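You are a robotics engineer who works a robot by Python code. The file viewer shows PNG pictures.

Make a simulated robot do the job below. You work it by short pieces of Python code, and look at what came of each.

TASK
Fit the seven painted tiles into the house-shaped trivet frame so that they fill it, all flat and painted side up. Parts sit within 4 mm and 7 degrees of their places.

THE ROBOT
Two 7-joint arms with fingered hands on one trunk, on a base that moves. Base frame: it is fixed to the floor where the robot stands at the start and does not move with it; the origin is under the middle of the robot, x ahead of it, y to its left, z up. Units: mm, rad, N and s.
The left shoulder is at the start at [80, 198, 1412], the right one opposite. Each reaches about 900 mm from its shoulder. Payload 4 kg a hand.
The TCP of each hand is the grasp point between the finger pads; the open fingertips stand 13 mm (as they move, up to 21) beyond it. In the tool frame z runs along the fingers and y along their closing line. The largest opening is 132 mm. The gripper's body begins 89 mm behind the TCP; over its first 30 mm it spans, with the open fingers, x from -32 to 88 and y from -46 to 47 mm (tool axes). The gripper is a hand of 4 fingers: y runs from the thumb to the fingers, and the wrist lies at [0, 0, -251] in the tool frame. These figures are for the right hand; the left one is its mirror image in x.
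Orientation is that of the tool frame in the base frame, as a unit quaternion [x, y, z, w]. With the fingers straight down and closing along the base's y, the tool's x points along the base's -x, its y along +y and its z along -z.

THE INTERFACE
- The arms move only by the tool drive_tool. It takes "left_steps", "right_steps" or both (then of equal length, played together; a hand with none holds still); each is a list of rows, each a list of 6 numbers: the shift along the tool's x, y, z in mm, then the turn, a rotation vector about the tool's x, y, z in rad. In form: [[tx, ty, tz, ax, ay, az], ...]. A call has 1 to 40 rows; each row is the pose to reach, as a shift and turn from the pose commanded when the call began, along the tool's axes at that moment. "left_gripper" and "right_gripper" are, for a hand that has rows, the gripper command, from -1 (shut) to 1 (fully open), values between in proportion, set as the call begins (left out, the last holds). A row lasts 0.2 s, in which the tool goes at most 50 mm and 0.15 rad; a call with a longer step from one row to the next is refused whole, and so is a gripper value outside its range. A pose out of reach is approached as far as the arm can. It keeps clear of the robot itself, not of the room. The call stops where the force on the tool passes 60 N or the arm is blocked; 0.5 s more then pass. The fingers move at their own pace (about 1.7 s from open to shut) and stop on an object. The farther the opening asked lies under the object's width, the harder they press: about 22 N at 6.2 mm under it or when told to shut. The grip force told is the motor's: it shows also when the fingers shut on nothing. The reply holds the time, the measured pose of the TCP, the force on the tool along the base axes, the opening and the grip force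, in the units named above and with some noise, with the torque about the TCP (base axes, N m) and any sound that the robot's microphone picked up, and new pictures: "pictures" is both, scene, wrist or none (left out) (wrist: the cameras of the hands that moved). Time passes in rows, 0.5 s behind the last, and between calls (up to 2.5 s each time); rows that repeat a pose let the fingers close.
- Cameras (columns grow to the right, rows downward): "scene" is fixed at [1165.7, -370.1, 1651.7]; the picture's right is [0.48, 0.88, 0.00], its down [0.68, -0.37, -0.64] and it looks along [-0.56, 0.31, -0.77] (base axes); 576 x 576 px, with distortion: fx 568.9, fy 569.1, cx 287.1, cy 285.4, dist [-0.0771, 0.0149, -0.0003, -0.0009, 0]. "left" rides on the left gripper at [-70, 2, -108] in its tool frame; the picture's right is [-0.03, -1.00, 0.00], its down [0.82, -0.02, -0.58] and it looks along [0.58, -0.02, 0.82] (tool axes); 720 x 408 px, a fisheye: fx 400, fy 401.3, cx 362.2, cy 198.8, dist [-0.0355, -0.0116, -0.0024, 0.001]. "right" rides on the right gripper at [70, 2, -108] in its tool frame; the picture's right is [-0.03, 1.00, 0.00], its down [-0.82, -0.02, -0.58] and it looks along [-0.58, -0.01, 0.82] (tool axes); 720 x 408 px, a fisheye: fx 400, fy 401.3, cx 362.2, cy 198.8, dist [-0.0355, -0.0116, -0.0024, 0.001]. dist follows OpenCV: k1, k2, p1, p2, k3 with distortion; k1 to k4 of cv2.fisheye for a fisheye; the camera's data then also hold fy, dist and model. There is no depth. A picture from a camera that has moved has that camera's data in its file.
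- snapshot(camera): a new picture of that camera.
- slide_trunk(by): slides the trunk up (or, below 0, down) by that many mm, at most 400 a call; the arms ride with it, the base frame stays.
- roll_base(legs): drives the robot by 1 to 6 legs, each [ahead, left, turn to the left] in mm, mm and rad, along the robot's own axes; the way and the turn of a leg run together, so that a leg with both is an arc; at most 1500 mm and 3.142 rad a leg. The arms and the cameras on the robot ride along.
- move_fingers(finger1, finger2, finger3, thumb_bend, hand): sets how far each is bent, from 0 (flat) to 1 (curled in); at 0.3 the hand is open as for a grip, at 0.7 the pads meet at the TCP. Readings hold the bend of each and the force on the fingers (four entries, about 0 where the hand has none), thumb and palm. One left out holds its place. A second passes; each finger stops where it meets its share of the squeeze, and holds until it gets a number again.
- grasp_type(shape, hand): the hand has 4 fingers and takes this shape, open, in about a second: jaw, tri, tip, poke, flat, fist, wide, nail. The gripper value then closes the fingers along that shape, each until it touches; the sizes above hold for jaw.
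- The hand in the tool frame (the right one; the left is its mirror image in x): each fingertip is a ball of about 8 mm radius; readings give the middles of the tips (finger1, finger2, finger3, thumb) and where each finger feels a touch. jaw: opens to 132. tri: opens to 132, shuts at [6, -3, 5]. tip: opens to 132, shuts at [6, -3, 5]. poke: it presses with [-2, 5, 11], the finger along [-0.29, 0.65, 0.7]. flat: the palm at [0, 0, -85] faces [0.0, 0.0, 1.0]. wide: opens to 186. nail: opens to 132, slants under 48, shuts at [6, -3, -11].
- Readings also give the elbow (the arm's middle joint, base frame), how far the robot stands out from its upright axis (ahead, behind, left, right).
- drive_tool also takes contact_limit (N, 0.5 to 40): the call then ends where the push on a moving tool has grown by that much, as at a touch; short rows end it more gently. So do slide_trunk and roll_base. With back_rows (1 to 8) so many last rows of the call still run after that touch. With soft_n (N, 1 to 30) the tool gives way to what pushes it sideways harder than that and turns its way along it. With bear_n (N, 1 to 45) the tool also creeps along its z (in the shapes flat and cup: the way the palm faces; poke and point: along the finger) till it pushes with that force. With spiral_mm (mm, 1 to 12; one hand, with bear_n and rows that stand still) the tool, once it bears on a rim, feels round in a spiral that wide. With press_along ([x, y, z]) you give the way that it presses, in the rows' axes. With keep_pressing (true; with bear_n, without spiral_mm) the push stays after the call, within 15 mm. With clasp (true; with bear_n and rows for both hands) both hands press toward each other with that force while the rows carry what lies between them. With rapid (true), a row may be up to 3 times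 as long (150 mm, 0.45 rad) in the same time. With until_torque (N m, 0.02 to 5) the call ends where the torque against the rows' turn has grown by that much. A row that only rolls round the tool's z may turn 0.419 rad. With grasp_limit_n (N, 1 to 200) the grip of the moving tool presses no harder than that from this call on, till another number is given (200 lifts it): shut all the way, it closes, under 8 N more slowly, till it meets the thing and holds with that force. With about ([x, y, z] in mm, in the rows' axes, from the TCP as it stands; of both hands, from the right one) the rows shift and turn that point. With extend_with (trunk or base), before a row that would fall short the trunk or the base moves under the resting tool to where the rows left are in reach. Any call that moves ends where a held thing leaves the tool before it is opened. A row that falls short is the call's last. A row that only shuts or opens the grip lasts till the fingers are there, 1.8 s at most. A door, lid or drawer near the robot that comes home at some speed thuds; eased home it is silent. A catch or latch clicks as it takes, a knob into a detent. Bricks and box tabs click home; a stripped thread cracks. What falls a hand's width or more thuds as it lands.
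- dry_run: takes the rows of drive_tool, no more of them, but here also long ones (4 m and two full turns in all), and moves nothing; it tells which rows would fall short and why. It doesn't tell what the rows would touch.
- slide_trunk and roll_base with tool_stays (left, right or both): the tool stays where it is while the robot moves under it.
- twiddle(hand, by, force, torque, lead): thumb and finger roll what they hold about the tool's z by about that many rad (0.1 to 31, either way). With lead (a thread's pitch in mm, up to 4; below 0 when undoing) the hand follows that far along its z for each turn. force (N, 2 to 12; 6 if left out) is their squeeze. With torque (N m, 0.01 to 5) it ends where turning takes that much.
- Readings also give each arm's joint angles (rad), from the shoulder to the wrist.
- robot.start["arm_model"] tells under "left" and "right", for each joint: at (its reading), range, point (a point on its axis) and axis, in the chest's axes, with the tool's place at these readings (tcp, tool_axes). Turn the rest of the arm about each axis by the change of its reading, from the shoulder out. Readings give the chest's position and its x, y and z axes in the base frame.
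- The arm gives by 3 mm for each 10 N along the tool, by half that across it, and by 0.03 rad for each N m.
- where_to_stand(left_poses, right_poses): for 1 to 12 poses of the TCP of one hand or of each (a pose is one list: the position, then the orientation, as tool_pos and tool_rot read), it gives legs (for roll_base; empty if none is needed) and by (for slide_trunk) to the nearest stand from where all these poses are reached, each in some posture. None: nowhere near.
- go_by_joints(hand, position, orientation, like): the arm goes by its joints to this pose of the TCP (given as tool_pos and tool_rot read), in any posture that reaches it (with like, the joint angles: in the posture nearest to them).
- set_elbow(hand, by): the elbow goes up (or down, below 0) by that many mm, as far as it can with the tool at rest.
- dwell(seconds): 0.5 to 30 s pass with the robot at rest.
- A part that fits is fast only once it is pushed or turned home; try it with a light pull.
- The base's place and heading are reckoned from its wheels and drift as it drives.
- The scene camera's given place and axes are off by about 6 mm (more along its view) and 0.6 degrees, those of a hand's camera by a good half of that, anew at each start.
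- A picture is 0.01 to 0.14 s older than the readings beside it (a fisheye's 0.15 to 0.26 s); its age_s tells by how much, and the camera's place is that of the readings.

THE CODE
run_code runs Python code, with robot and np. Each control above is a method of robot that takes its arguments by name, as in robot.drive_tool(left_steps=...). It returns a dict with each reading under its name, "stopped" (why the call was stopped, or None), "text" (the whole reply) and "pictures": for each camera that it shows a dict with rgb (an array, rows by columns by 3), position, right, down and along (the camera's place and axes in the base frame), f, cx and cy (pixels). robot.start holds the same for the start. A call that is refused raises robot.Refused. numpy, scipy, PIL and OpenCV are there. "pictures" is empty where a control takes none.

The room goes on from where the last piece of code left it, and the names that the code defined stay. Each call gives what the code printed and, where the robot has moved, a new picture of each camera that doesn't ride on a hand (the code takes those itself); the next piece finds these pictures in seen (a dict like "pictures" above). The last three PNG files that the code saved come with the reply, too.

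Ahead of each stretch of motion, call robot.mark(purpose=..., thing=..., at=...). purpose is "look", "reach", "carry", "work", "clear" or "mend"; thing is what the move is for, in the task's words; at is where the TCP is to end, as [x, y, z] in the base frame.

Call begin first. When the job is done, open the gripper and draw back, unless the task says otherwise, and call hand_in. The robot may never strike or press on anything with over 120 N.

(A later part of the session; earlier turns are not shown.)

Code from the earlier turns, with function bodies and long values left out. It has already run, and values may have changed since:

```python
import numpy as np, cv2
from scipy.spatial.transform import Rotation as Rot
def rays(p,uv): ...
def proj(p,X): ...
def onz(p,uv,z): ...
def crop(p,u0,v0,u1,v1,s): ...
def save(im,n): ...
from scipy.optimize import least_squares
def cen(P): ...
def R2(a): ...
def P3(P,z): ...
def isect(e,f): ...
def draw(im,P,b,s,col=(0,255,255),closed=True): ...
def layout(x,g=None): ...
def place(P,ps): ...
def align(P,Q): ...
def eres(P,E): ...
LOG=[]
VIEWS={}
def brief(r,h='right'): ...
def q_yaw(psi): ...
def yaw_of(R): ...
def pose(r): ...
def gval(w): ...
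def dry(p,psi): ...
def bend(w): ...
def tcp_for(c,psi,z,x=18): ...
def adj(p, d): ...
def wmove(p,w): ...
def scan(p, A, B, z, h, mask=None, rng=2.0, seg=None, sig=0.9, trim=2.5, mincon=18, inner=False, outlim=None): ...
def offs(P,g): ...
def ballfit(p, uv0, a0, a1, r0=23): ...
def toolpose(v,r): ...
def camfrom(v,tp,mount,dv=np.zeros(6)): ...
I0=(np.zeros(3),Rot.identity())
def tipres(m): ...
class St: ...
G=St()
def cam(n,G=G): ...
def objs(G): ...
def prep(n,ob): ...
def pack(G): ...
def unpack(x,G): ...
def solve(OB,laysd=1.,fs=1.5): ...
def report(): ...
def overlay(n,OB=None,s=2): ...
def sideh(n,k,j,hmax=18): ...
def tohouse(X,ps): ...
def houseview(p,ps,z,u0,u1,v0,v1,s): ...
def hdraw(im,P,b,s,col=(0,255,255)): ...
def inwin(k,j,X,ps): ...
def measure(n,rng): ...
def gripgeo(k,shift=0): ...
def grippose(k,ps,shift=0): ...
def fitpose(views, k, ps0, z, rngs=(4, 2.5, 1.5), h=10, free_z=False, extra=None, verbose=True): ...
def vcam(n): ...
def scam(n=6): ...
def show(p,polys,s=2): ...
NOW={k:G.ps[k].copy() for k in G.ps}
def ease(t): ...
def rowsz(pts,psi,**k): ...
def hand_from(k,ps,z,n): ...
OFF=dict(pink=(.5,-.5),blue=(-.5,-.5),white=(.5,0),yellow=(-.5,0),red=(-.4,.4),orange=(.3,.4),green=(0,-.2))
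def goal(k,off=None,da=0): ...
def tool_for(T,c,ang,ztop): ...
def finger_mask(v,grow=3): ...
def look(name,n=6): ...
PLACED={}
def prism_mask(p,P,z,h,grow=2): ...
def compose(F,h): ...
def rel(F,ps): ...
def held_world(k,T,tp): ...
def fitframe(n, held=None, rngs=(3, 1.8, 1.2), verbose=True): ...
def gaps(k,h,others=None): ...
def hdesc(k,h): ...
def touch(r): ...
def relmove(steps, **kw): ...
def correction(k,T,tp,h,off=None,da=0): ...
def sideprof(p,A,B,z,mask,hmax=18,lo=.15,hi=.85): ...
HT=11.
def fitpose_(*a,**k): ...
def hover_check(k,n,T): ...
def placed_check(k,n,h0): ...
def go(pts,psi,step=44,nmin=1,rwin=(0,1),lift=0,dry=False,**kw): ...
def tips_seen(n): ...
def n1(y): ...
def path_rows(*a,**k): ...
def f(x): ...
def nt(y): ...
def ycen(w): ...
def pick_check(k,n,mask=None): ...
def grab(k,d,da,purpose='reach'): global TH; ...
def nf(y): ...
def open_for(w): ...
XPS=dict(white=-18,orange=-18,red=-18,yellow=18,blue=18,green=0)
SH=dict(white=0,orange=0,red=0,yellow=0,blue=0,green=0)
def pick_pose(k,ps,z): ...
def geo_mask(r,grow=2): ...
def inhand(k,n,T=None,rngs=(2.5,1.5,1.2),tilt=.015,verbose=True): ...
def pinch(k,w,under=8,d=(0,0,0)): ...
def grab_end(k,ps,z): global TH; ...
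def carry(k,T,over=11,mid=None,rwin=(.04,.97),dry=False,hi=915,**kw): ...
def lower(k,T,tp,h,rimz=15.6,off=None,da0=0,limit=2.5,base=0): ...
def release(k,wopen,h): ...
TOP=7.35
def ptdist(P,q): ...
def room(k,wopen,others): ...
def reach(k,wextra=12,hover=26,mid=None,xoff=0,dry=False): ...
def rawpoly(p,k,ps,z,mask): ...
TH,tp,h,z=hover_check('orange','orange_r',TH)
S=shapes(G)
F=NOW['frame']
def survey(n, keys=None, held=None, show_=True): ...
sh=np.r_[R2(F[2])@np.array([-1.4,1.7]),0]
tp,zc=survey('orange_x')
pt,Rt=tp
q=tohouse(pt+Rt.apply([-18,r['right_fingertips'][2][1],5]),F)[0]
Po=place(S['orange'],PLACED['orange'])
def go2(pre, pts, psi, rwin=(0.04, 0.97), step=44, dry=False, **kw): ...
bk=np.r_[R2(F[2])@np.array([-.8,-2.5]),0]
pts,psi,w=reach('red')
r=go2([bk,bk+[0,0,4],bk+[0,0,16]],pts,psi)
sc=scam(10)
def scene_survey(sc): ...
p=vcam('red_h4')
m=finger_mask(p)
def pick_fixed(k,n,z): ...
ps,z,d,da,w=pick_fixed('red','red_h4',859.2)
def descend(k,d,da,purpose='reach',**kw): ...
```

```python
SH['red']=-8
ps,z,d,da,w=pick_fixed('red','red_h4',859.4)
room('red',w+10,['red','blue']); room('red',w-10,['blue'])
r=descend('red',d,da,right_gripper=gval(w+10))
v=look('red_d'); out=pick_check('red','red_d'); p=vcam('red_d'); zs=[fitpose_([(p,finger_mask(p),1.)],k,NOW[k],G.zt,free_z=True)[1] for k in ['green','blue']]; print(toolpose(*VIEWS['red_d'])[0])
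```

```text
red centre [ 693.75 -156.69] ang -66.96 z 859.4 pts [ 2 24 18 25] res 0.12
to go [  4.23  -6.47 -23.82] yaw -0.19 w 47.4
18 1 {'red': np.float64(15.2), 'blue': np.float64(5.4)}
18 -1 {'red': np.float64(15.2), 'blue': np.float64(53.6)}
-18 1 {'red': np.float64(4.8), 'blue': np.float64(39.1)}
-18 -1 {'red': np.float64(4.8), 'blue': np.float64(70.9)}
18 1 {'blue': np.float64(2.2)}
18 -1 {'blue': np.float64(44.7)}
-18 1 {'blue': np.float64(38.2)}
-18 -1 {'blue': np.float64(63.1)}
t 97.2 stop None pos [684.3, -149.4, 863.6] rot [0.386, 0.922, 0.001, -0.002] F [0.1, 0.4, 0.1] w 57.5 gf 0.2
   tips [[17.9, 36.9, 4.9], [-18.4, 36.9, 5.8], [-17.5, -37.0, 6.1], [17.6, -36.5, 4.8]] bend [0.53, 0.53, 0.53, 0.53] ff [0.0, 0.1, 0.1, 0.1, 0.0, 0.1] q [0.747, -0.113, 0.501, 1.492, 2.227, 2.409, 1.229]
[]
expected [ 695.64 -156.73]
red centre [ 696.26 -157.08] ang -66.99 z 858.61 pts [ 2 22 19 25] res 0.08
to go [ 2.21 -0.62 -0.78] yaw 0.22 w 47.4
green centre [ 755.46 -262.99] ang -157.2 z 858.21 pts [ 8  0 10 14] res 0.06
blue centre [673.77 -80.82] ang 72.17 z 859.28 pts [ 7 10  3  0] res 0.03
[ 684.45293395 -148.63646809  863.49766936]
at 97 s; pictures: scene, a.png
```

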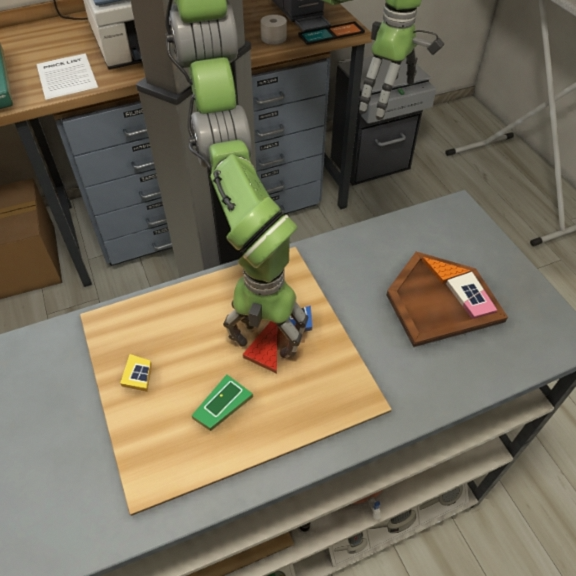

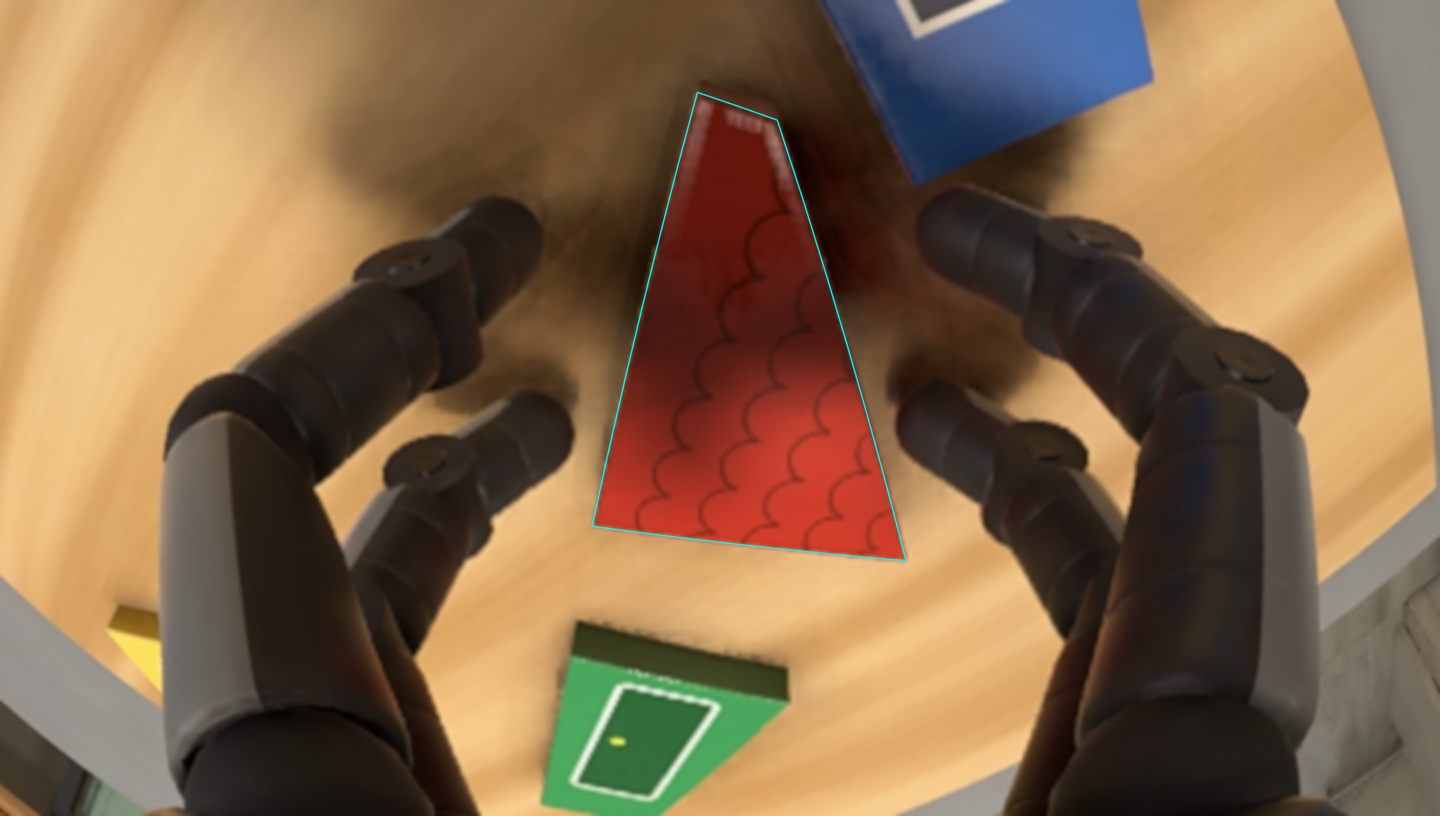

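```python
ps,z,d2,da2,w=out
pinch('red',w,under=9,d=(1.8,-.7,0)); grab_end('red',ps,z)
```

```text
t 98.4 stop None pos [685.2, -149.2, 863.8] rot [0.386, 0.922, 0.001, -0.002] F [-0.1, 0.2, 0.2] w 35.8 gf 0.1
   tips [[17.7, 18.5, 2.8], [-18.5, 28.8, 5.7], [-17.8, -29.1, 5.1], [17.9, -18.5, 4.1]] bend [0.65, 0.58, 0.57, 0.6] ff [2.9, 8.2, 8.6, 0.0, 2.2, 0.1] q [0.747, -0.106, 0.499, 1.485, 2.229, 2.405, 1.229]
['right_touch: [[17.2, 12.8, 3.6], [-20.2, 22.8, 5.4], [-19.6, -24.0, 4.9], [16.7, -12.6, 3.9]]']
red in hand: centre [-13.78   1.12   4.98] tilt deg [ 0.2 -0.3] u-axis -111.41 pts [ 2 10 19 10] res 0.04
at 98 s; pictures: scene, a.png
```

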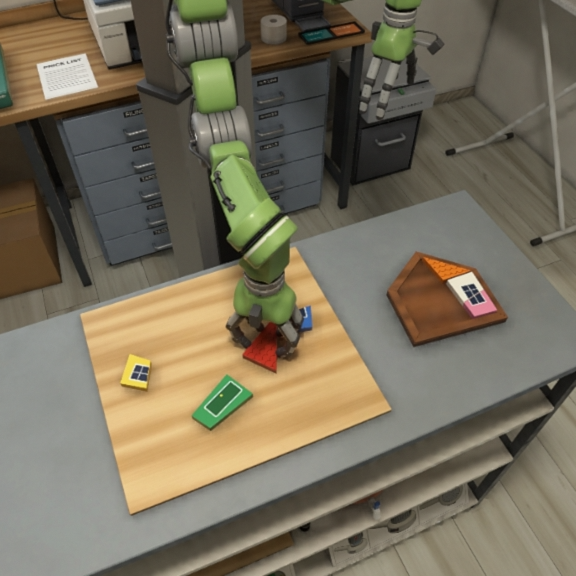

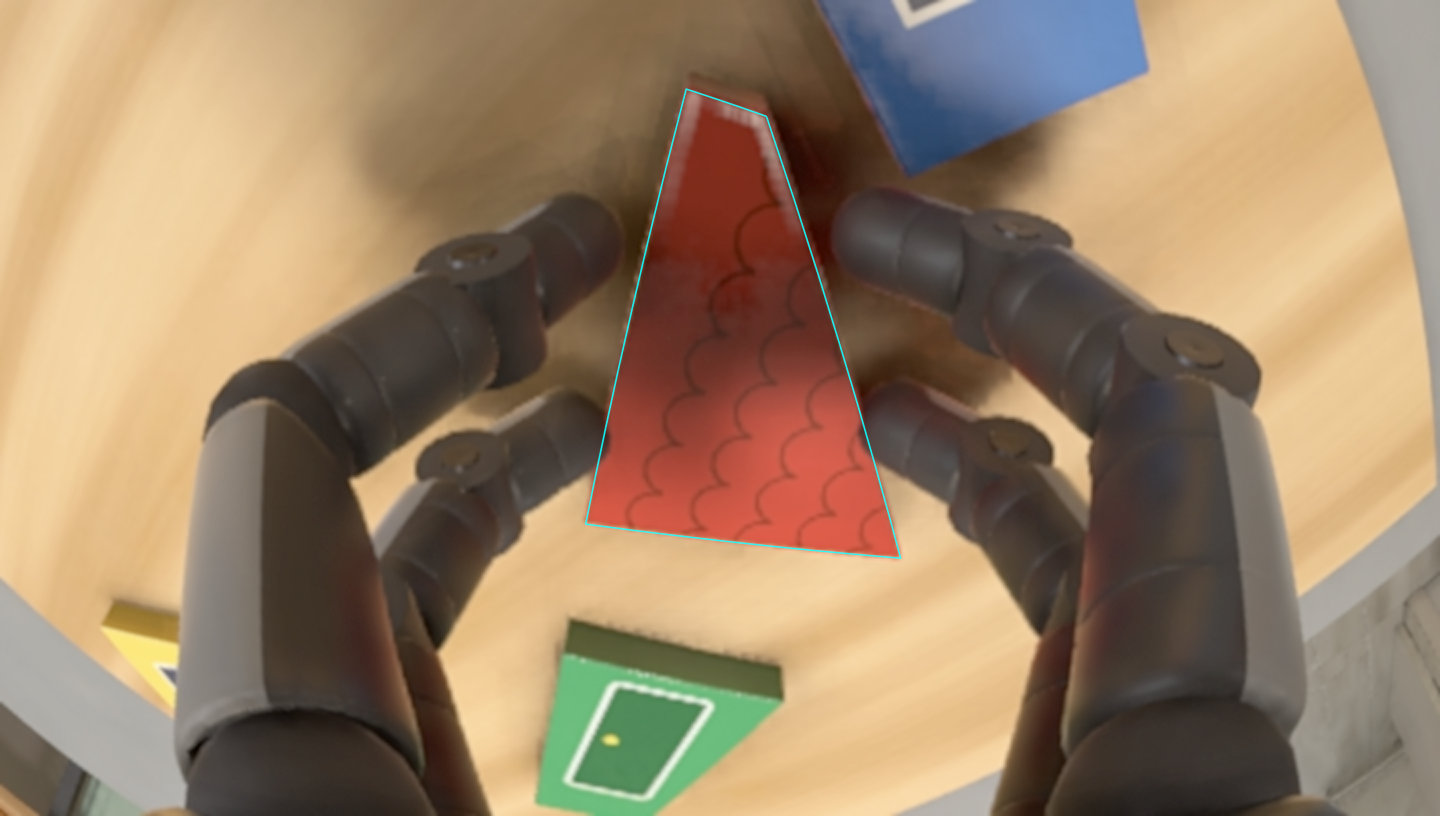

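```python
OFF.update(red=(.8,.9)); PLACED['orange']=np.array(PLACED['orange'])+[-.3,.3,0]
carry('red',TH,dry=True,rwin=(.05,.97))
r=carry('red',TH,rwin=(.05,.97))
v=look('red_p')
if not r['stopped']:
    survey('red_p',keys=['orange','white','pink'],held=('red',inhand('red','red_p',TH)),show_=False)
    TH,tp,h,z=hover_check('red','red_p',TH)
```

```text
27 every row is in reach [[685.0, -149.0, 869.0], [685.0, -148.0, 875.0], [686.0, -143.0, 885.0], [688.0, -132.0, 894.0], [689.0, -118.0, 900.0], [691.0, -104.0, 905.0], [692.0, -89.0, 908.0], [694.0, -74.0, 910.0], [695.0, -59.0, 912.0], [696.0, -44.0, 914.0], [697.0, -29.0, 915.0], [698.0, -14.0, 916.0], [699.0, 1.0, 916.0], [700.0, 16.0, 916.0], [700.0, 31.0, 916.0], [701.0, 46.0, 916.0], [701.0, 61.0, 915.0], [702.0, 76.0, 914.0], [702.0, 91.0, 912.0], [702.0, 106.0, 910.0], [702.0, 121.0, 906.0], [701.0, 134.0, 899.0], [701.0, 142.0, 892.0], [701.0, 145.0, 887.0], [701.0, 145.0, 885.0], [701.0, 145.0, 884.0], [701.0, 145.0, 884.0]]
t 104.2 stop None pos [700.9, 144.8, 884.9] rot [0.766, -0.643, -0.001, 0.001] F [0.1, 0.5, -0.3] w 39.4 gf 0.0
   tips [[17.5, 27.6, 4.7], [-18.0, 28.3, 4.8], [-17.6, -29.6, 6.5], [18.3, -27.0, 5.1]] bend [0.58, 0.58, 0.57, 0.58] ff [0.1, 11.1, 11.1, 0.1, 0.0, 0.0] q [0.024, -0.028, 0.766, 1.075, 2.314, 2.278, -0.497]
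['right_touch: [-, [-20.2, 22.9, 5.7], [-19.9, -24.1, 5.4], -]']
red in hand: centre [-14.87   0.66   8.78] tilt deg [ 0.6 -0. ] u-axis -111.74 pts [ 2 17  1 15] res 0.07
frame fit: shift [-0.44  0.24  0.02] rot deg [-0.11 -0.15 -0.05] {'i3': 22, 'i4': 9, 'o0': 27, 'o1': 6, 'o2': 22, 'o3': 13} res 0.05
tops {'orange': np.float64(9.22), 'white': np.float64(7.77), 'pink': None} common 8.5
   orange off [ 0.37 -0.15] turn -0.27 gaps {'Rwall': 2.24, 'Rroof': 1.11, 'Lroof': 2.61, 'white': 2.72}
   white off [-0.53 -1.97] turn 0.22 gaps {'Rwall': 1.92, 'Rroof': 3.58, 'pink': 0.92, 'orange': 2.72}
red in hand: centre [-14.87   0.66   8.78] tilt deg [ 0.6 -0. ] u-axis -111.74 pts [ 2 17  1 15] res 0.07
frame fit: shift [-0.44  0.23  0.01] rot deg [-0.1  -0.15 -0.04] {'i3': 22, 'i4': 9, 'o0': 27, 'o1': 6, 'o2': 23, 'o3': 13} res 0.04
red off [2.14 1.64] turn -0.43 gaps {'Rroof': -0.37, 'Lroof': 1.15, 'Lwall': 3.4, 'orange': -0.84} bottom over rim 7.60 tilt [ 0.1 -0.5] rim in tool z 27.42
at 104 s; pictures: scene, a.png
```

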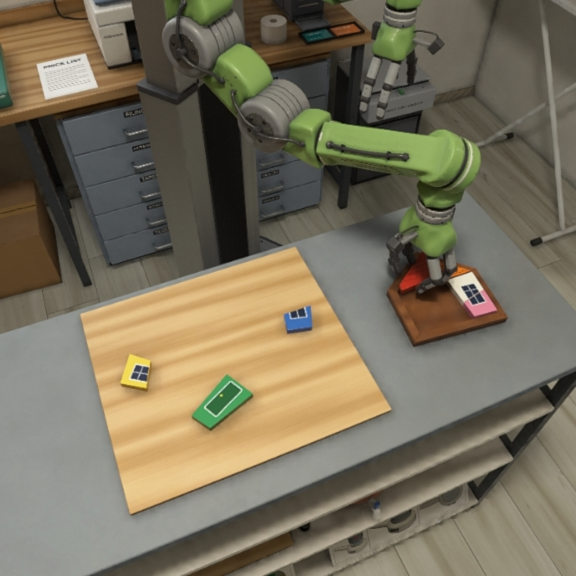

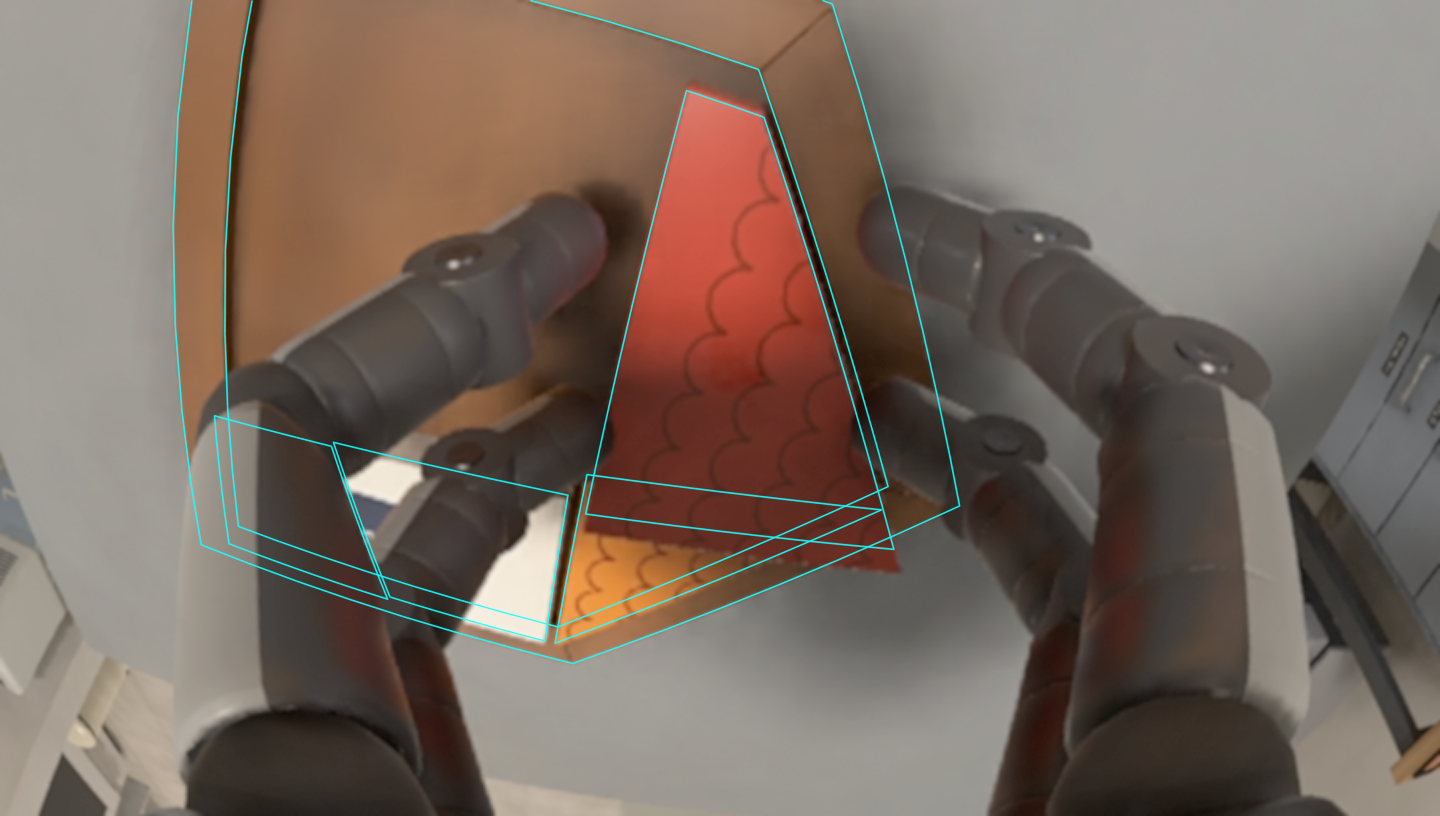

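```python
def pnp(k,n,uv,T):
    ct=camfrom(VIEWS[n][0],I0,G.m); P0=P3(S[k]-cen(S[k]),0); uv=np.array(uv,float)/2-.25; ok=~np.isnan(uv[:,0])
    f=lambda x:(proj(ct,(Rot.from_rotvec(x[3:])*T[0]).apply(P0)+T[1]+x[:3])-uv)[ok].ravel()
    r=least_squares(f,np.zeros(6)); print('pnp res',r.fun.round(1)); return Rot.from_rotvec(r.x[3:])*T[0],T[1]+r.x[:3]
def showT(k,n,T,box=(270,20,480,310),s=6):
    v=VIEWS[n][0]; ct=camfrom(v,I0,G.m); P0=S[k]-cen(S[k]); Q=np.concatenate([np.linspace(P0[j],P0[(j+1)%len(P0)],8) for j in range(len(P0))]); im=(255*(crop(v,*box,s)/255.)**.7).astype(np.uint8)
    for z,c in ((0,(0,255,255)),(-HT,(255,255,0))):
        uv=(proj(ct,T[0].apply(P3(Q,z))+T[1])-box[:2]+.5)*s-.5; cv2.polylines(im,[np.round(uv*16).astype(np.int32)],True,c,1,cv2.LINE_AA,4)
    return im
T=pnp('red','red_p',[(765,116),(686,90),(583,531),(900,573)],TH); print(T[1],np.degrees(T[0].apply([0,0,1])[:2]))
T=inhand('red','red_p',T,tilt=.2,rngs=(2,1.5,1.2))
save(showT('red','red_p',T),'a.png')
sc=scam(); save(crop(sc,375,235,520,345,10),'b.png')
```

```text
pnp res [-0.3  0.4  0.2 -0.3 -0.1 -0.   0.2 -0.1]
[-14.51406683   0.83183362   4.57526253] [ 3.90322329 -1.23175648]
red in hand: centre [-14.6    0.64   5.6 ] tilt deg [ 5.9 -0.4] u-axis -111.92 pts [ 2 16 17 17] res 0.05
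at 104 s; pictures: a.png, b.png
```

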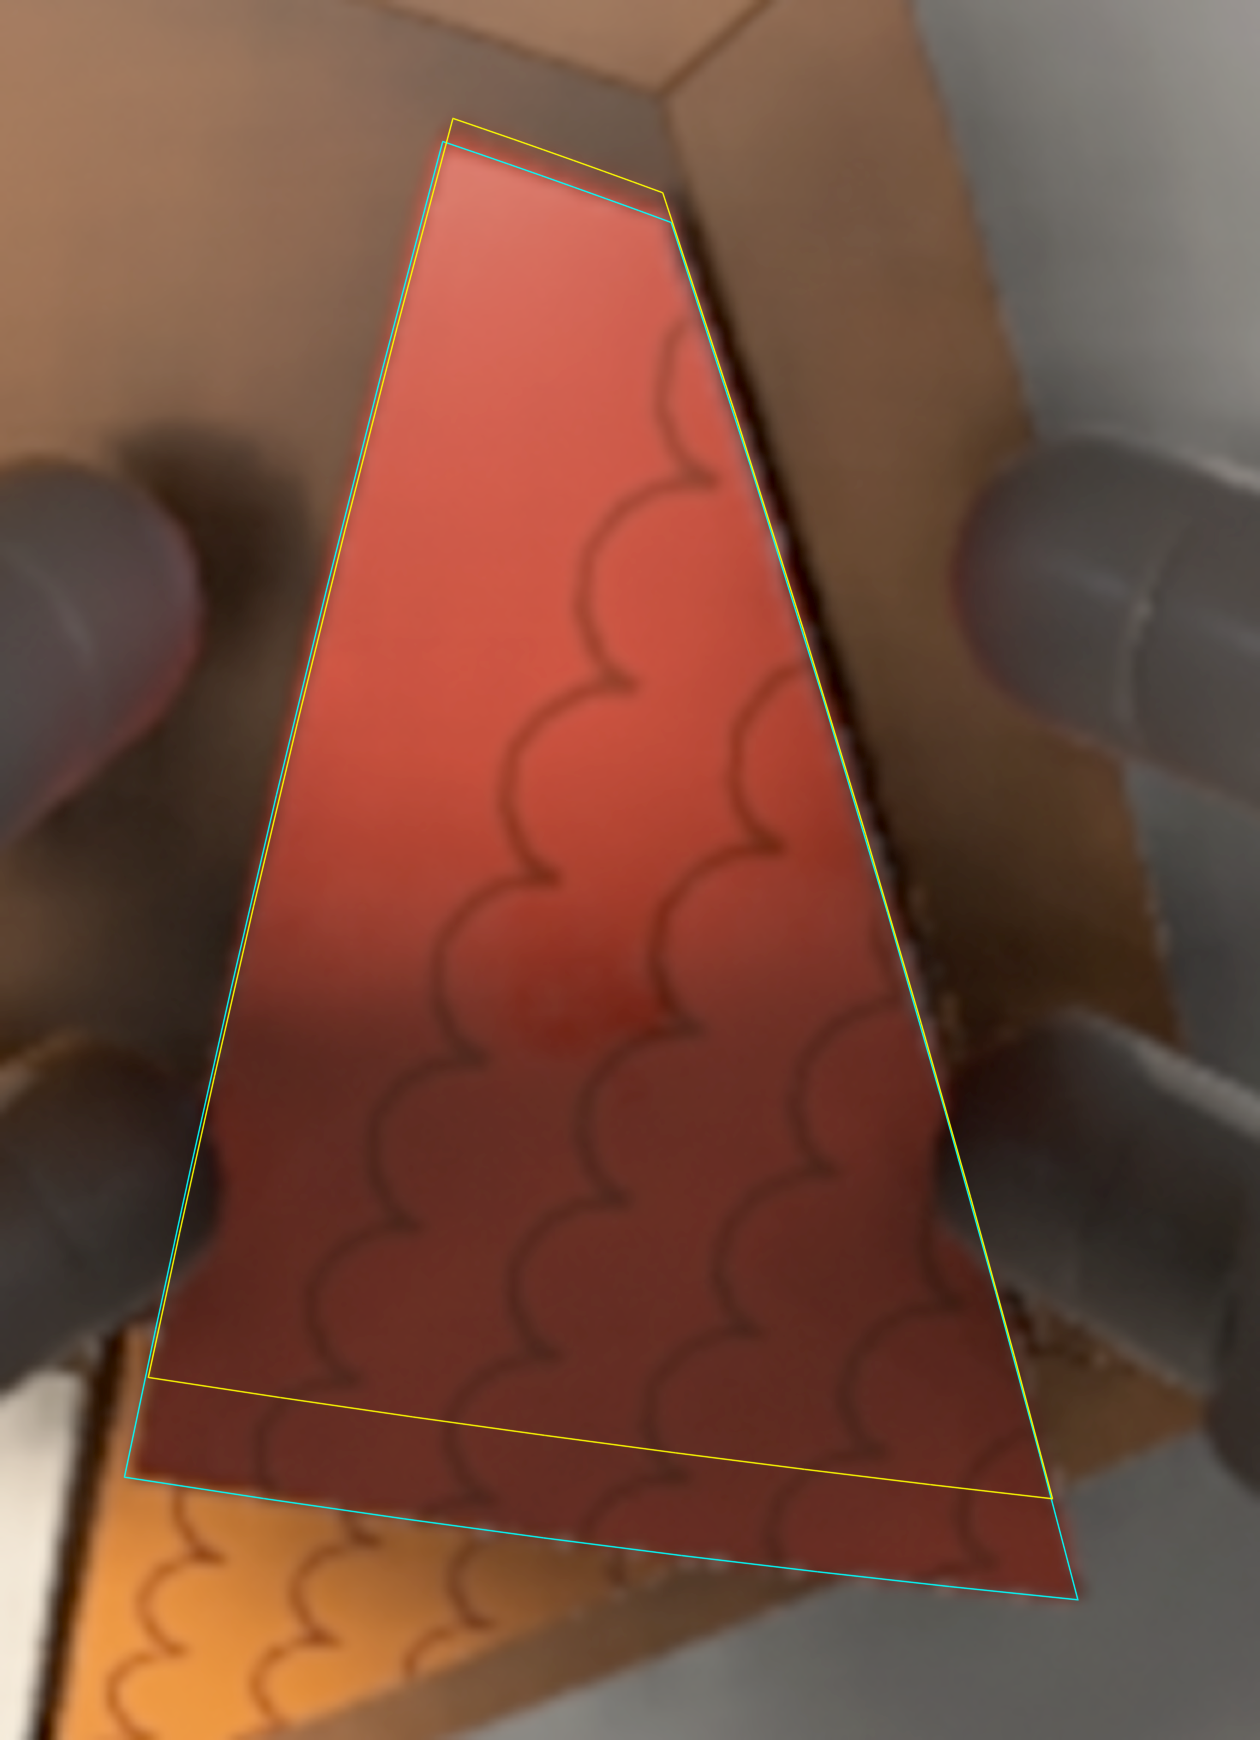

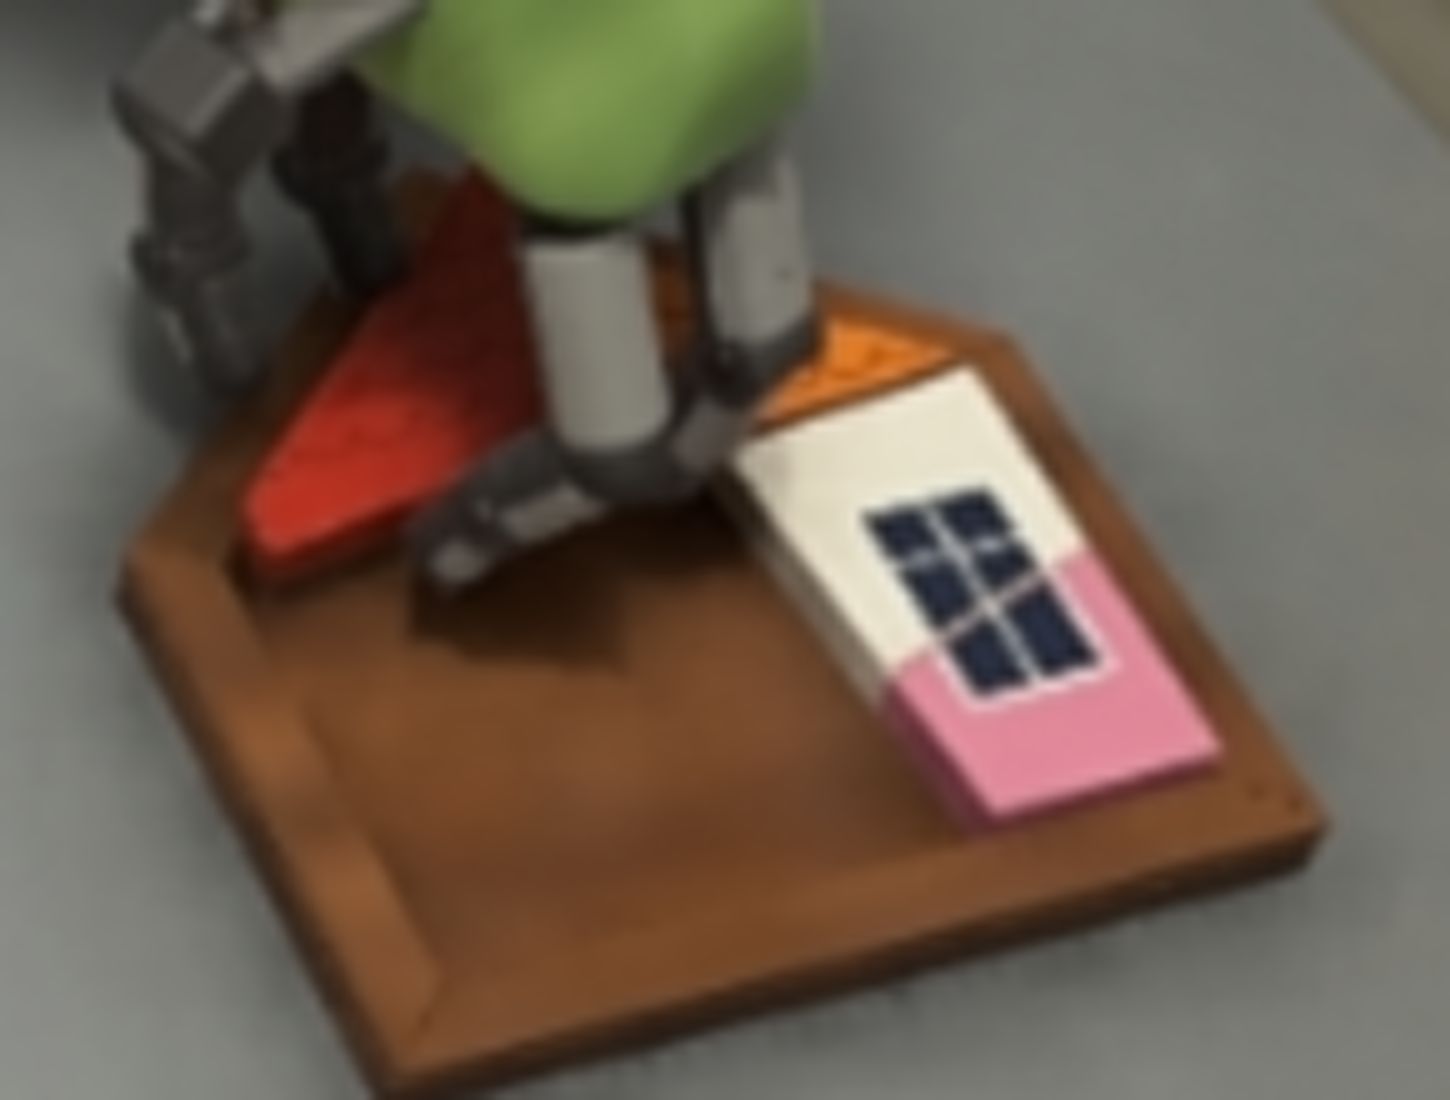

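```python
PLACED['orange']=align(S['orange'],S['orange']+[1.5,.1]); PLACED['white']=align(S['white'],S['white']+[.8,-1.85]); PLACED['pink']=align(S['pink'],S['pink']+[.88,-1.05])
def hover6(k,n,T,tilt=.05):
    T=inhand(k,n,T,tilt=tilt,rngs=(2.5,1.5,1.2)); tp=fitframe(n,(k,T)); ps,z,Rw=held_world(k,T,tp); h=rel(NOW['frame'],ps)
    pin=tp[0]+tp[1].apply([XPS[k],0,0])
    print(hdesc(k,h),'bottom over rim %.2f'%(z-HT-G.zf),'tilt',np.degrees(Rw.apply([0,0,1])[:2]).round(1),'pinch over rim %.2f'%(pin[2]-G.zf))
    p=camfrom(VIEWS[n][0],tp,G.m); im=show(p,[(place(S['fin'],NOW['frame']),G.zf),(place(S['fout'],NOW['frame']),G.zf)]+[(place(S[o],compose(NOW['frame'],ho)),G.zf+TOP) for o,ho in PLACED.items()])
    P0=S[k]-cen(S[k]); Q=np.concatenate([np.linspace(P0[j],P0[(j+1)%len(P0)],8) for j in range(len(P0))]); uv=(proj(p,Rw.apply(P3(Q,0))+tp[0]+tp[1].apply(T[1]))+.5)*2-.5
    cv2.polylines(im,[np.round(uv*16).astype(np.int32)],True,(255,255,0),1,cv2.LINE_AA,4); save(255*(im/255.)**.7,'a.png'); return T,tp,h,z
def lower6(k,T,tp,off,pinz,level=1.,da0=0,limit=2.5,us=(.12,.45,.78,.96,1)):
    c,a=goal(k,off,da0); pt,Rt=tp; Rw=Rt*T[0]; u=Rw.apply([1,0,0]); a0=np.arctan2(u[1],u[0])
    tilt=(Rw*Rot.from_euler('z',a0).inv()).as_rotvec()
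    Rn=Rot.from_euler('z',a-a0)*Rot.from_rotvec(-tilt*level)*Rt
    pn=np.r_[c,0]-Rn.apply(T[1]); pn[2]=G.zf+pinz-Rn.apply([XPS[k],0,0])[2]
    d=pn-pt; rv=(Rt.inv()*Rn).as_rotvec(); print('shift',d.round(2),'turn deg',np.degrees(rv).round(2))
    dzp=(pn+Rn.apply([XPS[k],0,0]))[2]-(pt+Rt.apply([XPS[k],0,0]))[2]; d0=d-[0,0,dzp]
    robot.mark(purpose='carry',thing=k+' tile',at=(pose(LOG[-1])[0]+d).round().tolist())
    rows=[[float(x) for x in np.r_[Rt.inv().apply(d0+[0,0,dzp*u]),rv]] for u in us]
    r=robot.drive_tool(right_steps=rows,contact_limit=limit); brief(r); print(touch(r)); return r
TH,tp,h,z=hover6('red','red_p',T,tilt=.2)
r=lower6('red',TH,tp,(.6,.7),16.6,level=.85,us=(0,.1,.42,.76,.96,1))
v=look('red_q'); TH,tp,h,z=hover6('red','red_q',TH,tilt=.2)
```

```text
red in hand: centre [-14.59   0.64   5.57] tilt deg [ 5.9 -0.4] u-axis -111.92 pts [ 2 16 17 17] res 0.04
frame fit: shift [-0.44  0.24  0.02] rot deg [-0.1  -0.15 -0.05] {'i3': 22, 'i4': 9, 'o0': 27, 'o1': 6, 'o2': 22, 'o3': 13} res 0.05
red off [1.89 1.53] turn -0.61 gaps {'Rroof': -0.16, 'Lroof': 0.94, 'Lwall': 3.07, 'orange': 0.25} bottom over rim 10.82 tilt [ 1.3 -5.6] pinch over rim 27.39
shift [ 0.56 -0.88 -9.25] turn deg [ 0.29  4.89 -0.52]
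t 105.9 stop None pos [701.9, 143.8, 875.2] rot [0.769, -0.638, 0.035, 0.027] F [-0.3, 0.5, -1.3] w 39.5 gf 0.1
   tips [[17.5, 27.6, 4.7], [-17.7, 28.7, 5.3], [-17.8, -27.6, 4.6], [18.3, -27.0, 5.1]] bend [0.58, 0.58, 0.58, 0.58] ff [0.1, 12.9, 13.0, 0.1, 0.1, 0.1] q [-0.017, -0.002, 0.745, 1.031, 2.241, 2.262, -0.475]
['right_touch: [-, [-19.8, 24.0, 5.5], [-20.6, -23.2, 5.2], -]']
red in hand: centre [-14.74   1.26  10.11] tilt deg [16.4  1.2] u-axis -112.2 pts [ 2 19 13 22] res 0.08
frame fit: shift [-0.58  0.61  1.04] rot deg [-0.08 -0.1  -0.08] {'i3': 23, 'i4': 9, 'o0': 34, 'o1': 6, 'o2': 30, 'o3': 12, 'o4': 1} res 0.06
red off [-0.39  1.23] turn 0.33 gaps {'Rroof': 1.65, 'Lroof': -0.02, 'Lwall': 1.14, 'orange': 2.81} bottom over rim -4.23 tilt [  0.7 -11.5] pinch over rim 16.56
at 106 s; pictures: scene, a.png
```

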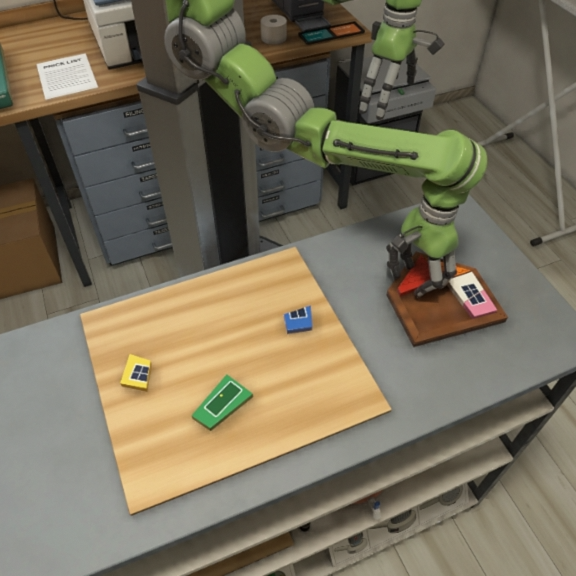

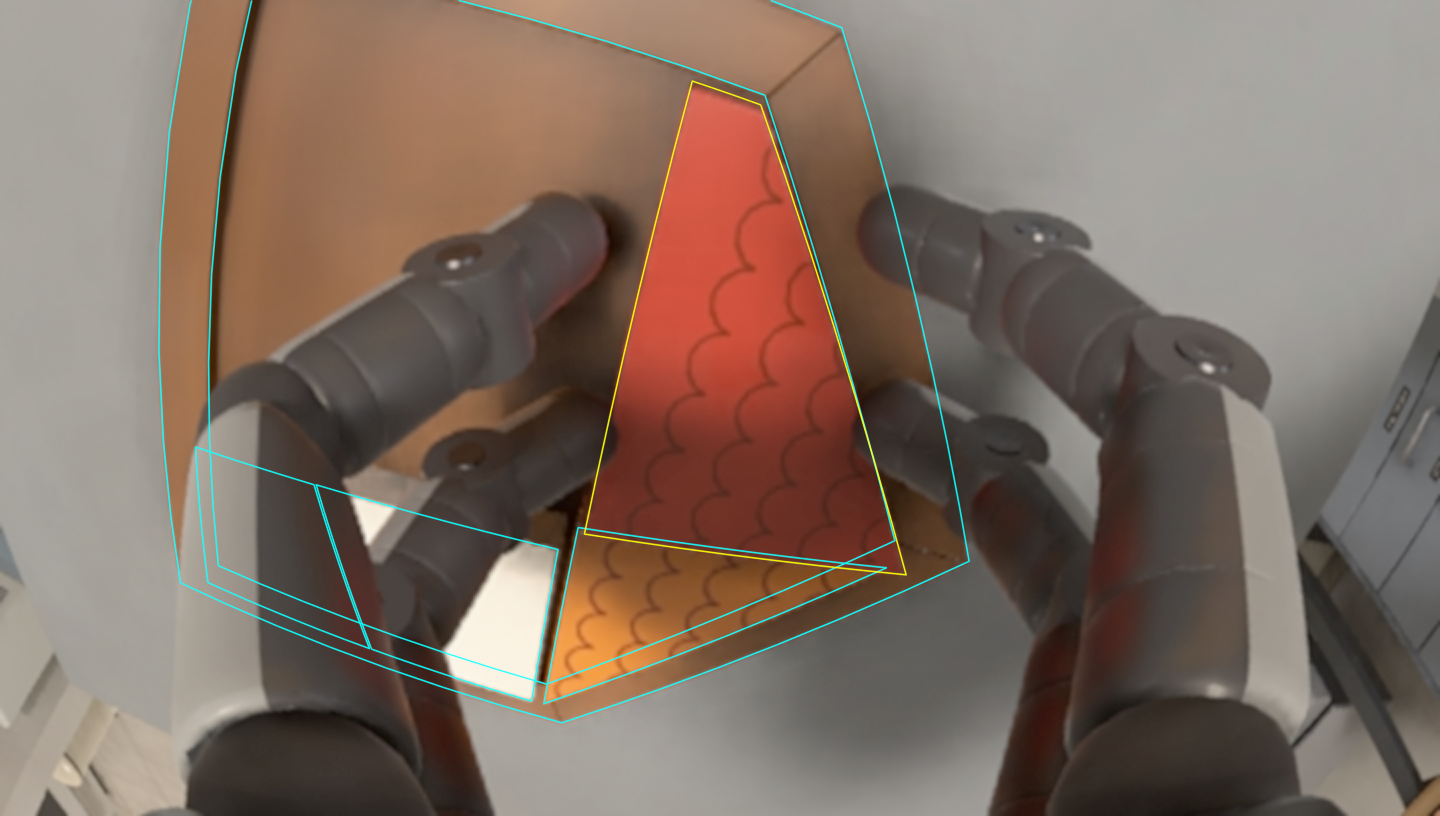

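```python
def inhand2(k,n,T,sz=.3,st=.01,rngs=(1.5,1.2),verbose=True):
    v=VIEWS[n][0]; ct=camfrom(v,I0,G.m); P0=S[k]; c0=cen(P0); mask=finger_mask(v); Rm,t=T; n0=Rm.apply([0,0,1]); z0=t[2]
    def local(Rm,t):
        q=dict(ct); q['position']=Rm.inv().apply(ct['position']-t)+np.r_[c0,0]
        for a in ('right','down','along'): q[a]=Rm.inv().apply(ct[a])
        return q
    for rng in rngs:
        q=local(Rm,t); ob=[]
        for j in range(len(P0)):
            for uv,sd,e in scan(q,P0[j],P0[(j+1)%len(P0)],0,HT,mask=mask,rng=rng,sig=1.,mincon=14):
                if not inwin(k,j,onz(q,uv,0),np.zeros(3)): ob.append((uv,j,sd/3.))
        UV=np.array([o[0] for o in ob]); J=np.array([o[1] for o in ob]); SD=np.hypot(np.array([o[2] for o in ob]),.1); D=rays(ct,UV)
        tt=np.roll(P0,-1,0)-P0; tt/=np.linalg.norm(tt,axis=1)[:,None]; N=np.c_[tt[:,1],-tt[:,0]]
        def f(x):
            R_=Rot.from_rotvec(x[3:])*Rm; C=R_.inv().apply(ct['position']-t-x[:3]); d=R_.inv().apply(D); X=C[:2]-d[:,:2]*(C[2]/d[:,2])[:,None]+c0
            e=((X-P0[J])*N[J]).sum(1)/SD; e=np.sign(e)*2*np.sqrt(np.log1p((e/2)**2))
            return np.r_[e*.3,(R_.apply([0,0,1])-n0)[:2]/st,(t[2]+x[2]-z0)/sz]
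        r=least_squares(f,np.zeros(6),x_scale=[1,1,1,.03,.03,.03]); t=t+r.x[:3]; Rm=Rot.from_rotvec(r.x[3:])*Rm
    if verbose: print(k,'in hand: centre',t.round(2),'tilt deg',np.degrees(Rm.apply([0,0,1])[:2]).round(1),'u-axis',round(np.degrees(np.arctan2(*Rm.apply([1,0,0])[:2])),2),'pts',np.bincount(J,minlength=len(P0)),'res',round(np.median(np.abs(r.fun[:-3]/.3*SD)),2))
    return Rm,t
def hover6(k,n,T,**kw):
    T=inhand2(k,n,T,**kw); tp=fitframe(n,(k,T)); ps,z,Rw=held_world(k,T,tp); h=rel(NOW['frame'],ps)
    pin=tp[0]+tp[1].apply([XPS[k],0,0])
    print(hdesc(k,h),'bottom over rim %.2f'%(z-HT-G.zf),'tilt',np.degrees(Rw.apply([0,0,1])[:2]).round(1),'pinch over rim %.2f'%(pin[2]-G.zf))
    p=camfrom(VIEWS[n][0],tp,G.m); im=show(p,[(place(S['fin'],NOW['frame']),G.zf),(place(S['fout'],NOW['frame']),G.zf)]+[(place(S[o],compose(NOW['frame'],ho)),G.zf+TOP) for o,ho in PLACED.items()])
    P0=S[k]-cen(S[k]); Q=np.concatenate([np.linspace(P0[j],P0[(j+1)%len(P0)],8) for j in range(len(P0))]); uv=(proj(p,Rw.apply(P3(Q,0))+tp[0]+tp[1].apply(T[1]))+.5)*2-.5
    cv2.polylines(im,[np.round(uv*16).astype(np.int32)],True,(255,255,0),1,cv2.LINE_AA,4); save(255*(im/255.)**.7,'a.png'); return T,tp,h,z
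Tp=(Rot.from_rotvec([0,np.radians(1.0),0])*T[0],T[1]+[0,.5,-.5]); print(np.degrees(Tp[0].apply([0,0,1])))
TH,tp,h,z=hover6('red','red_q',Tp)
save(showT('red','red_q',TH),'b.png')
```

```text
[  4.91698089  -0.36590441 -57.08323539]
red in hand: centre [-14.8    1.19   5.02] tilt deg [ 5.2 -0.5] u-axis -111.68 pts [ 2 18 12 19] res 0.08
frame fit: shift [-0.58  0.61  1.04] rot deg [-0.08 -0.1  -0.08] {'i3': 23, 'i4': 9, 'o0': 34, 'o1': 6, 'o2': 30, 'o3': 12, 'o4': 1} res 0.06
red off [0.09 1.37] turn 0.41 gaps {'Rroof': 1.24, 'Lroof': 0.11, 'Lwall': 1.65, 'orange': 2.27} bottom over rim 0.84 tilt [ 0.2 -0. ] pinch over rim 16.56
at 106 s; pictures: a.png, b.png
```

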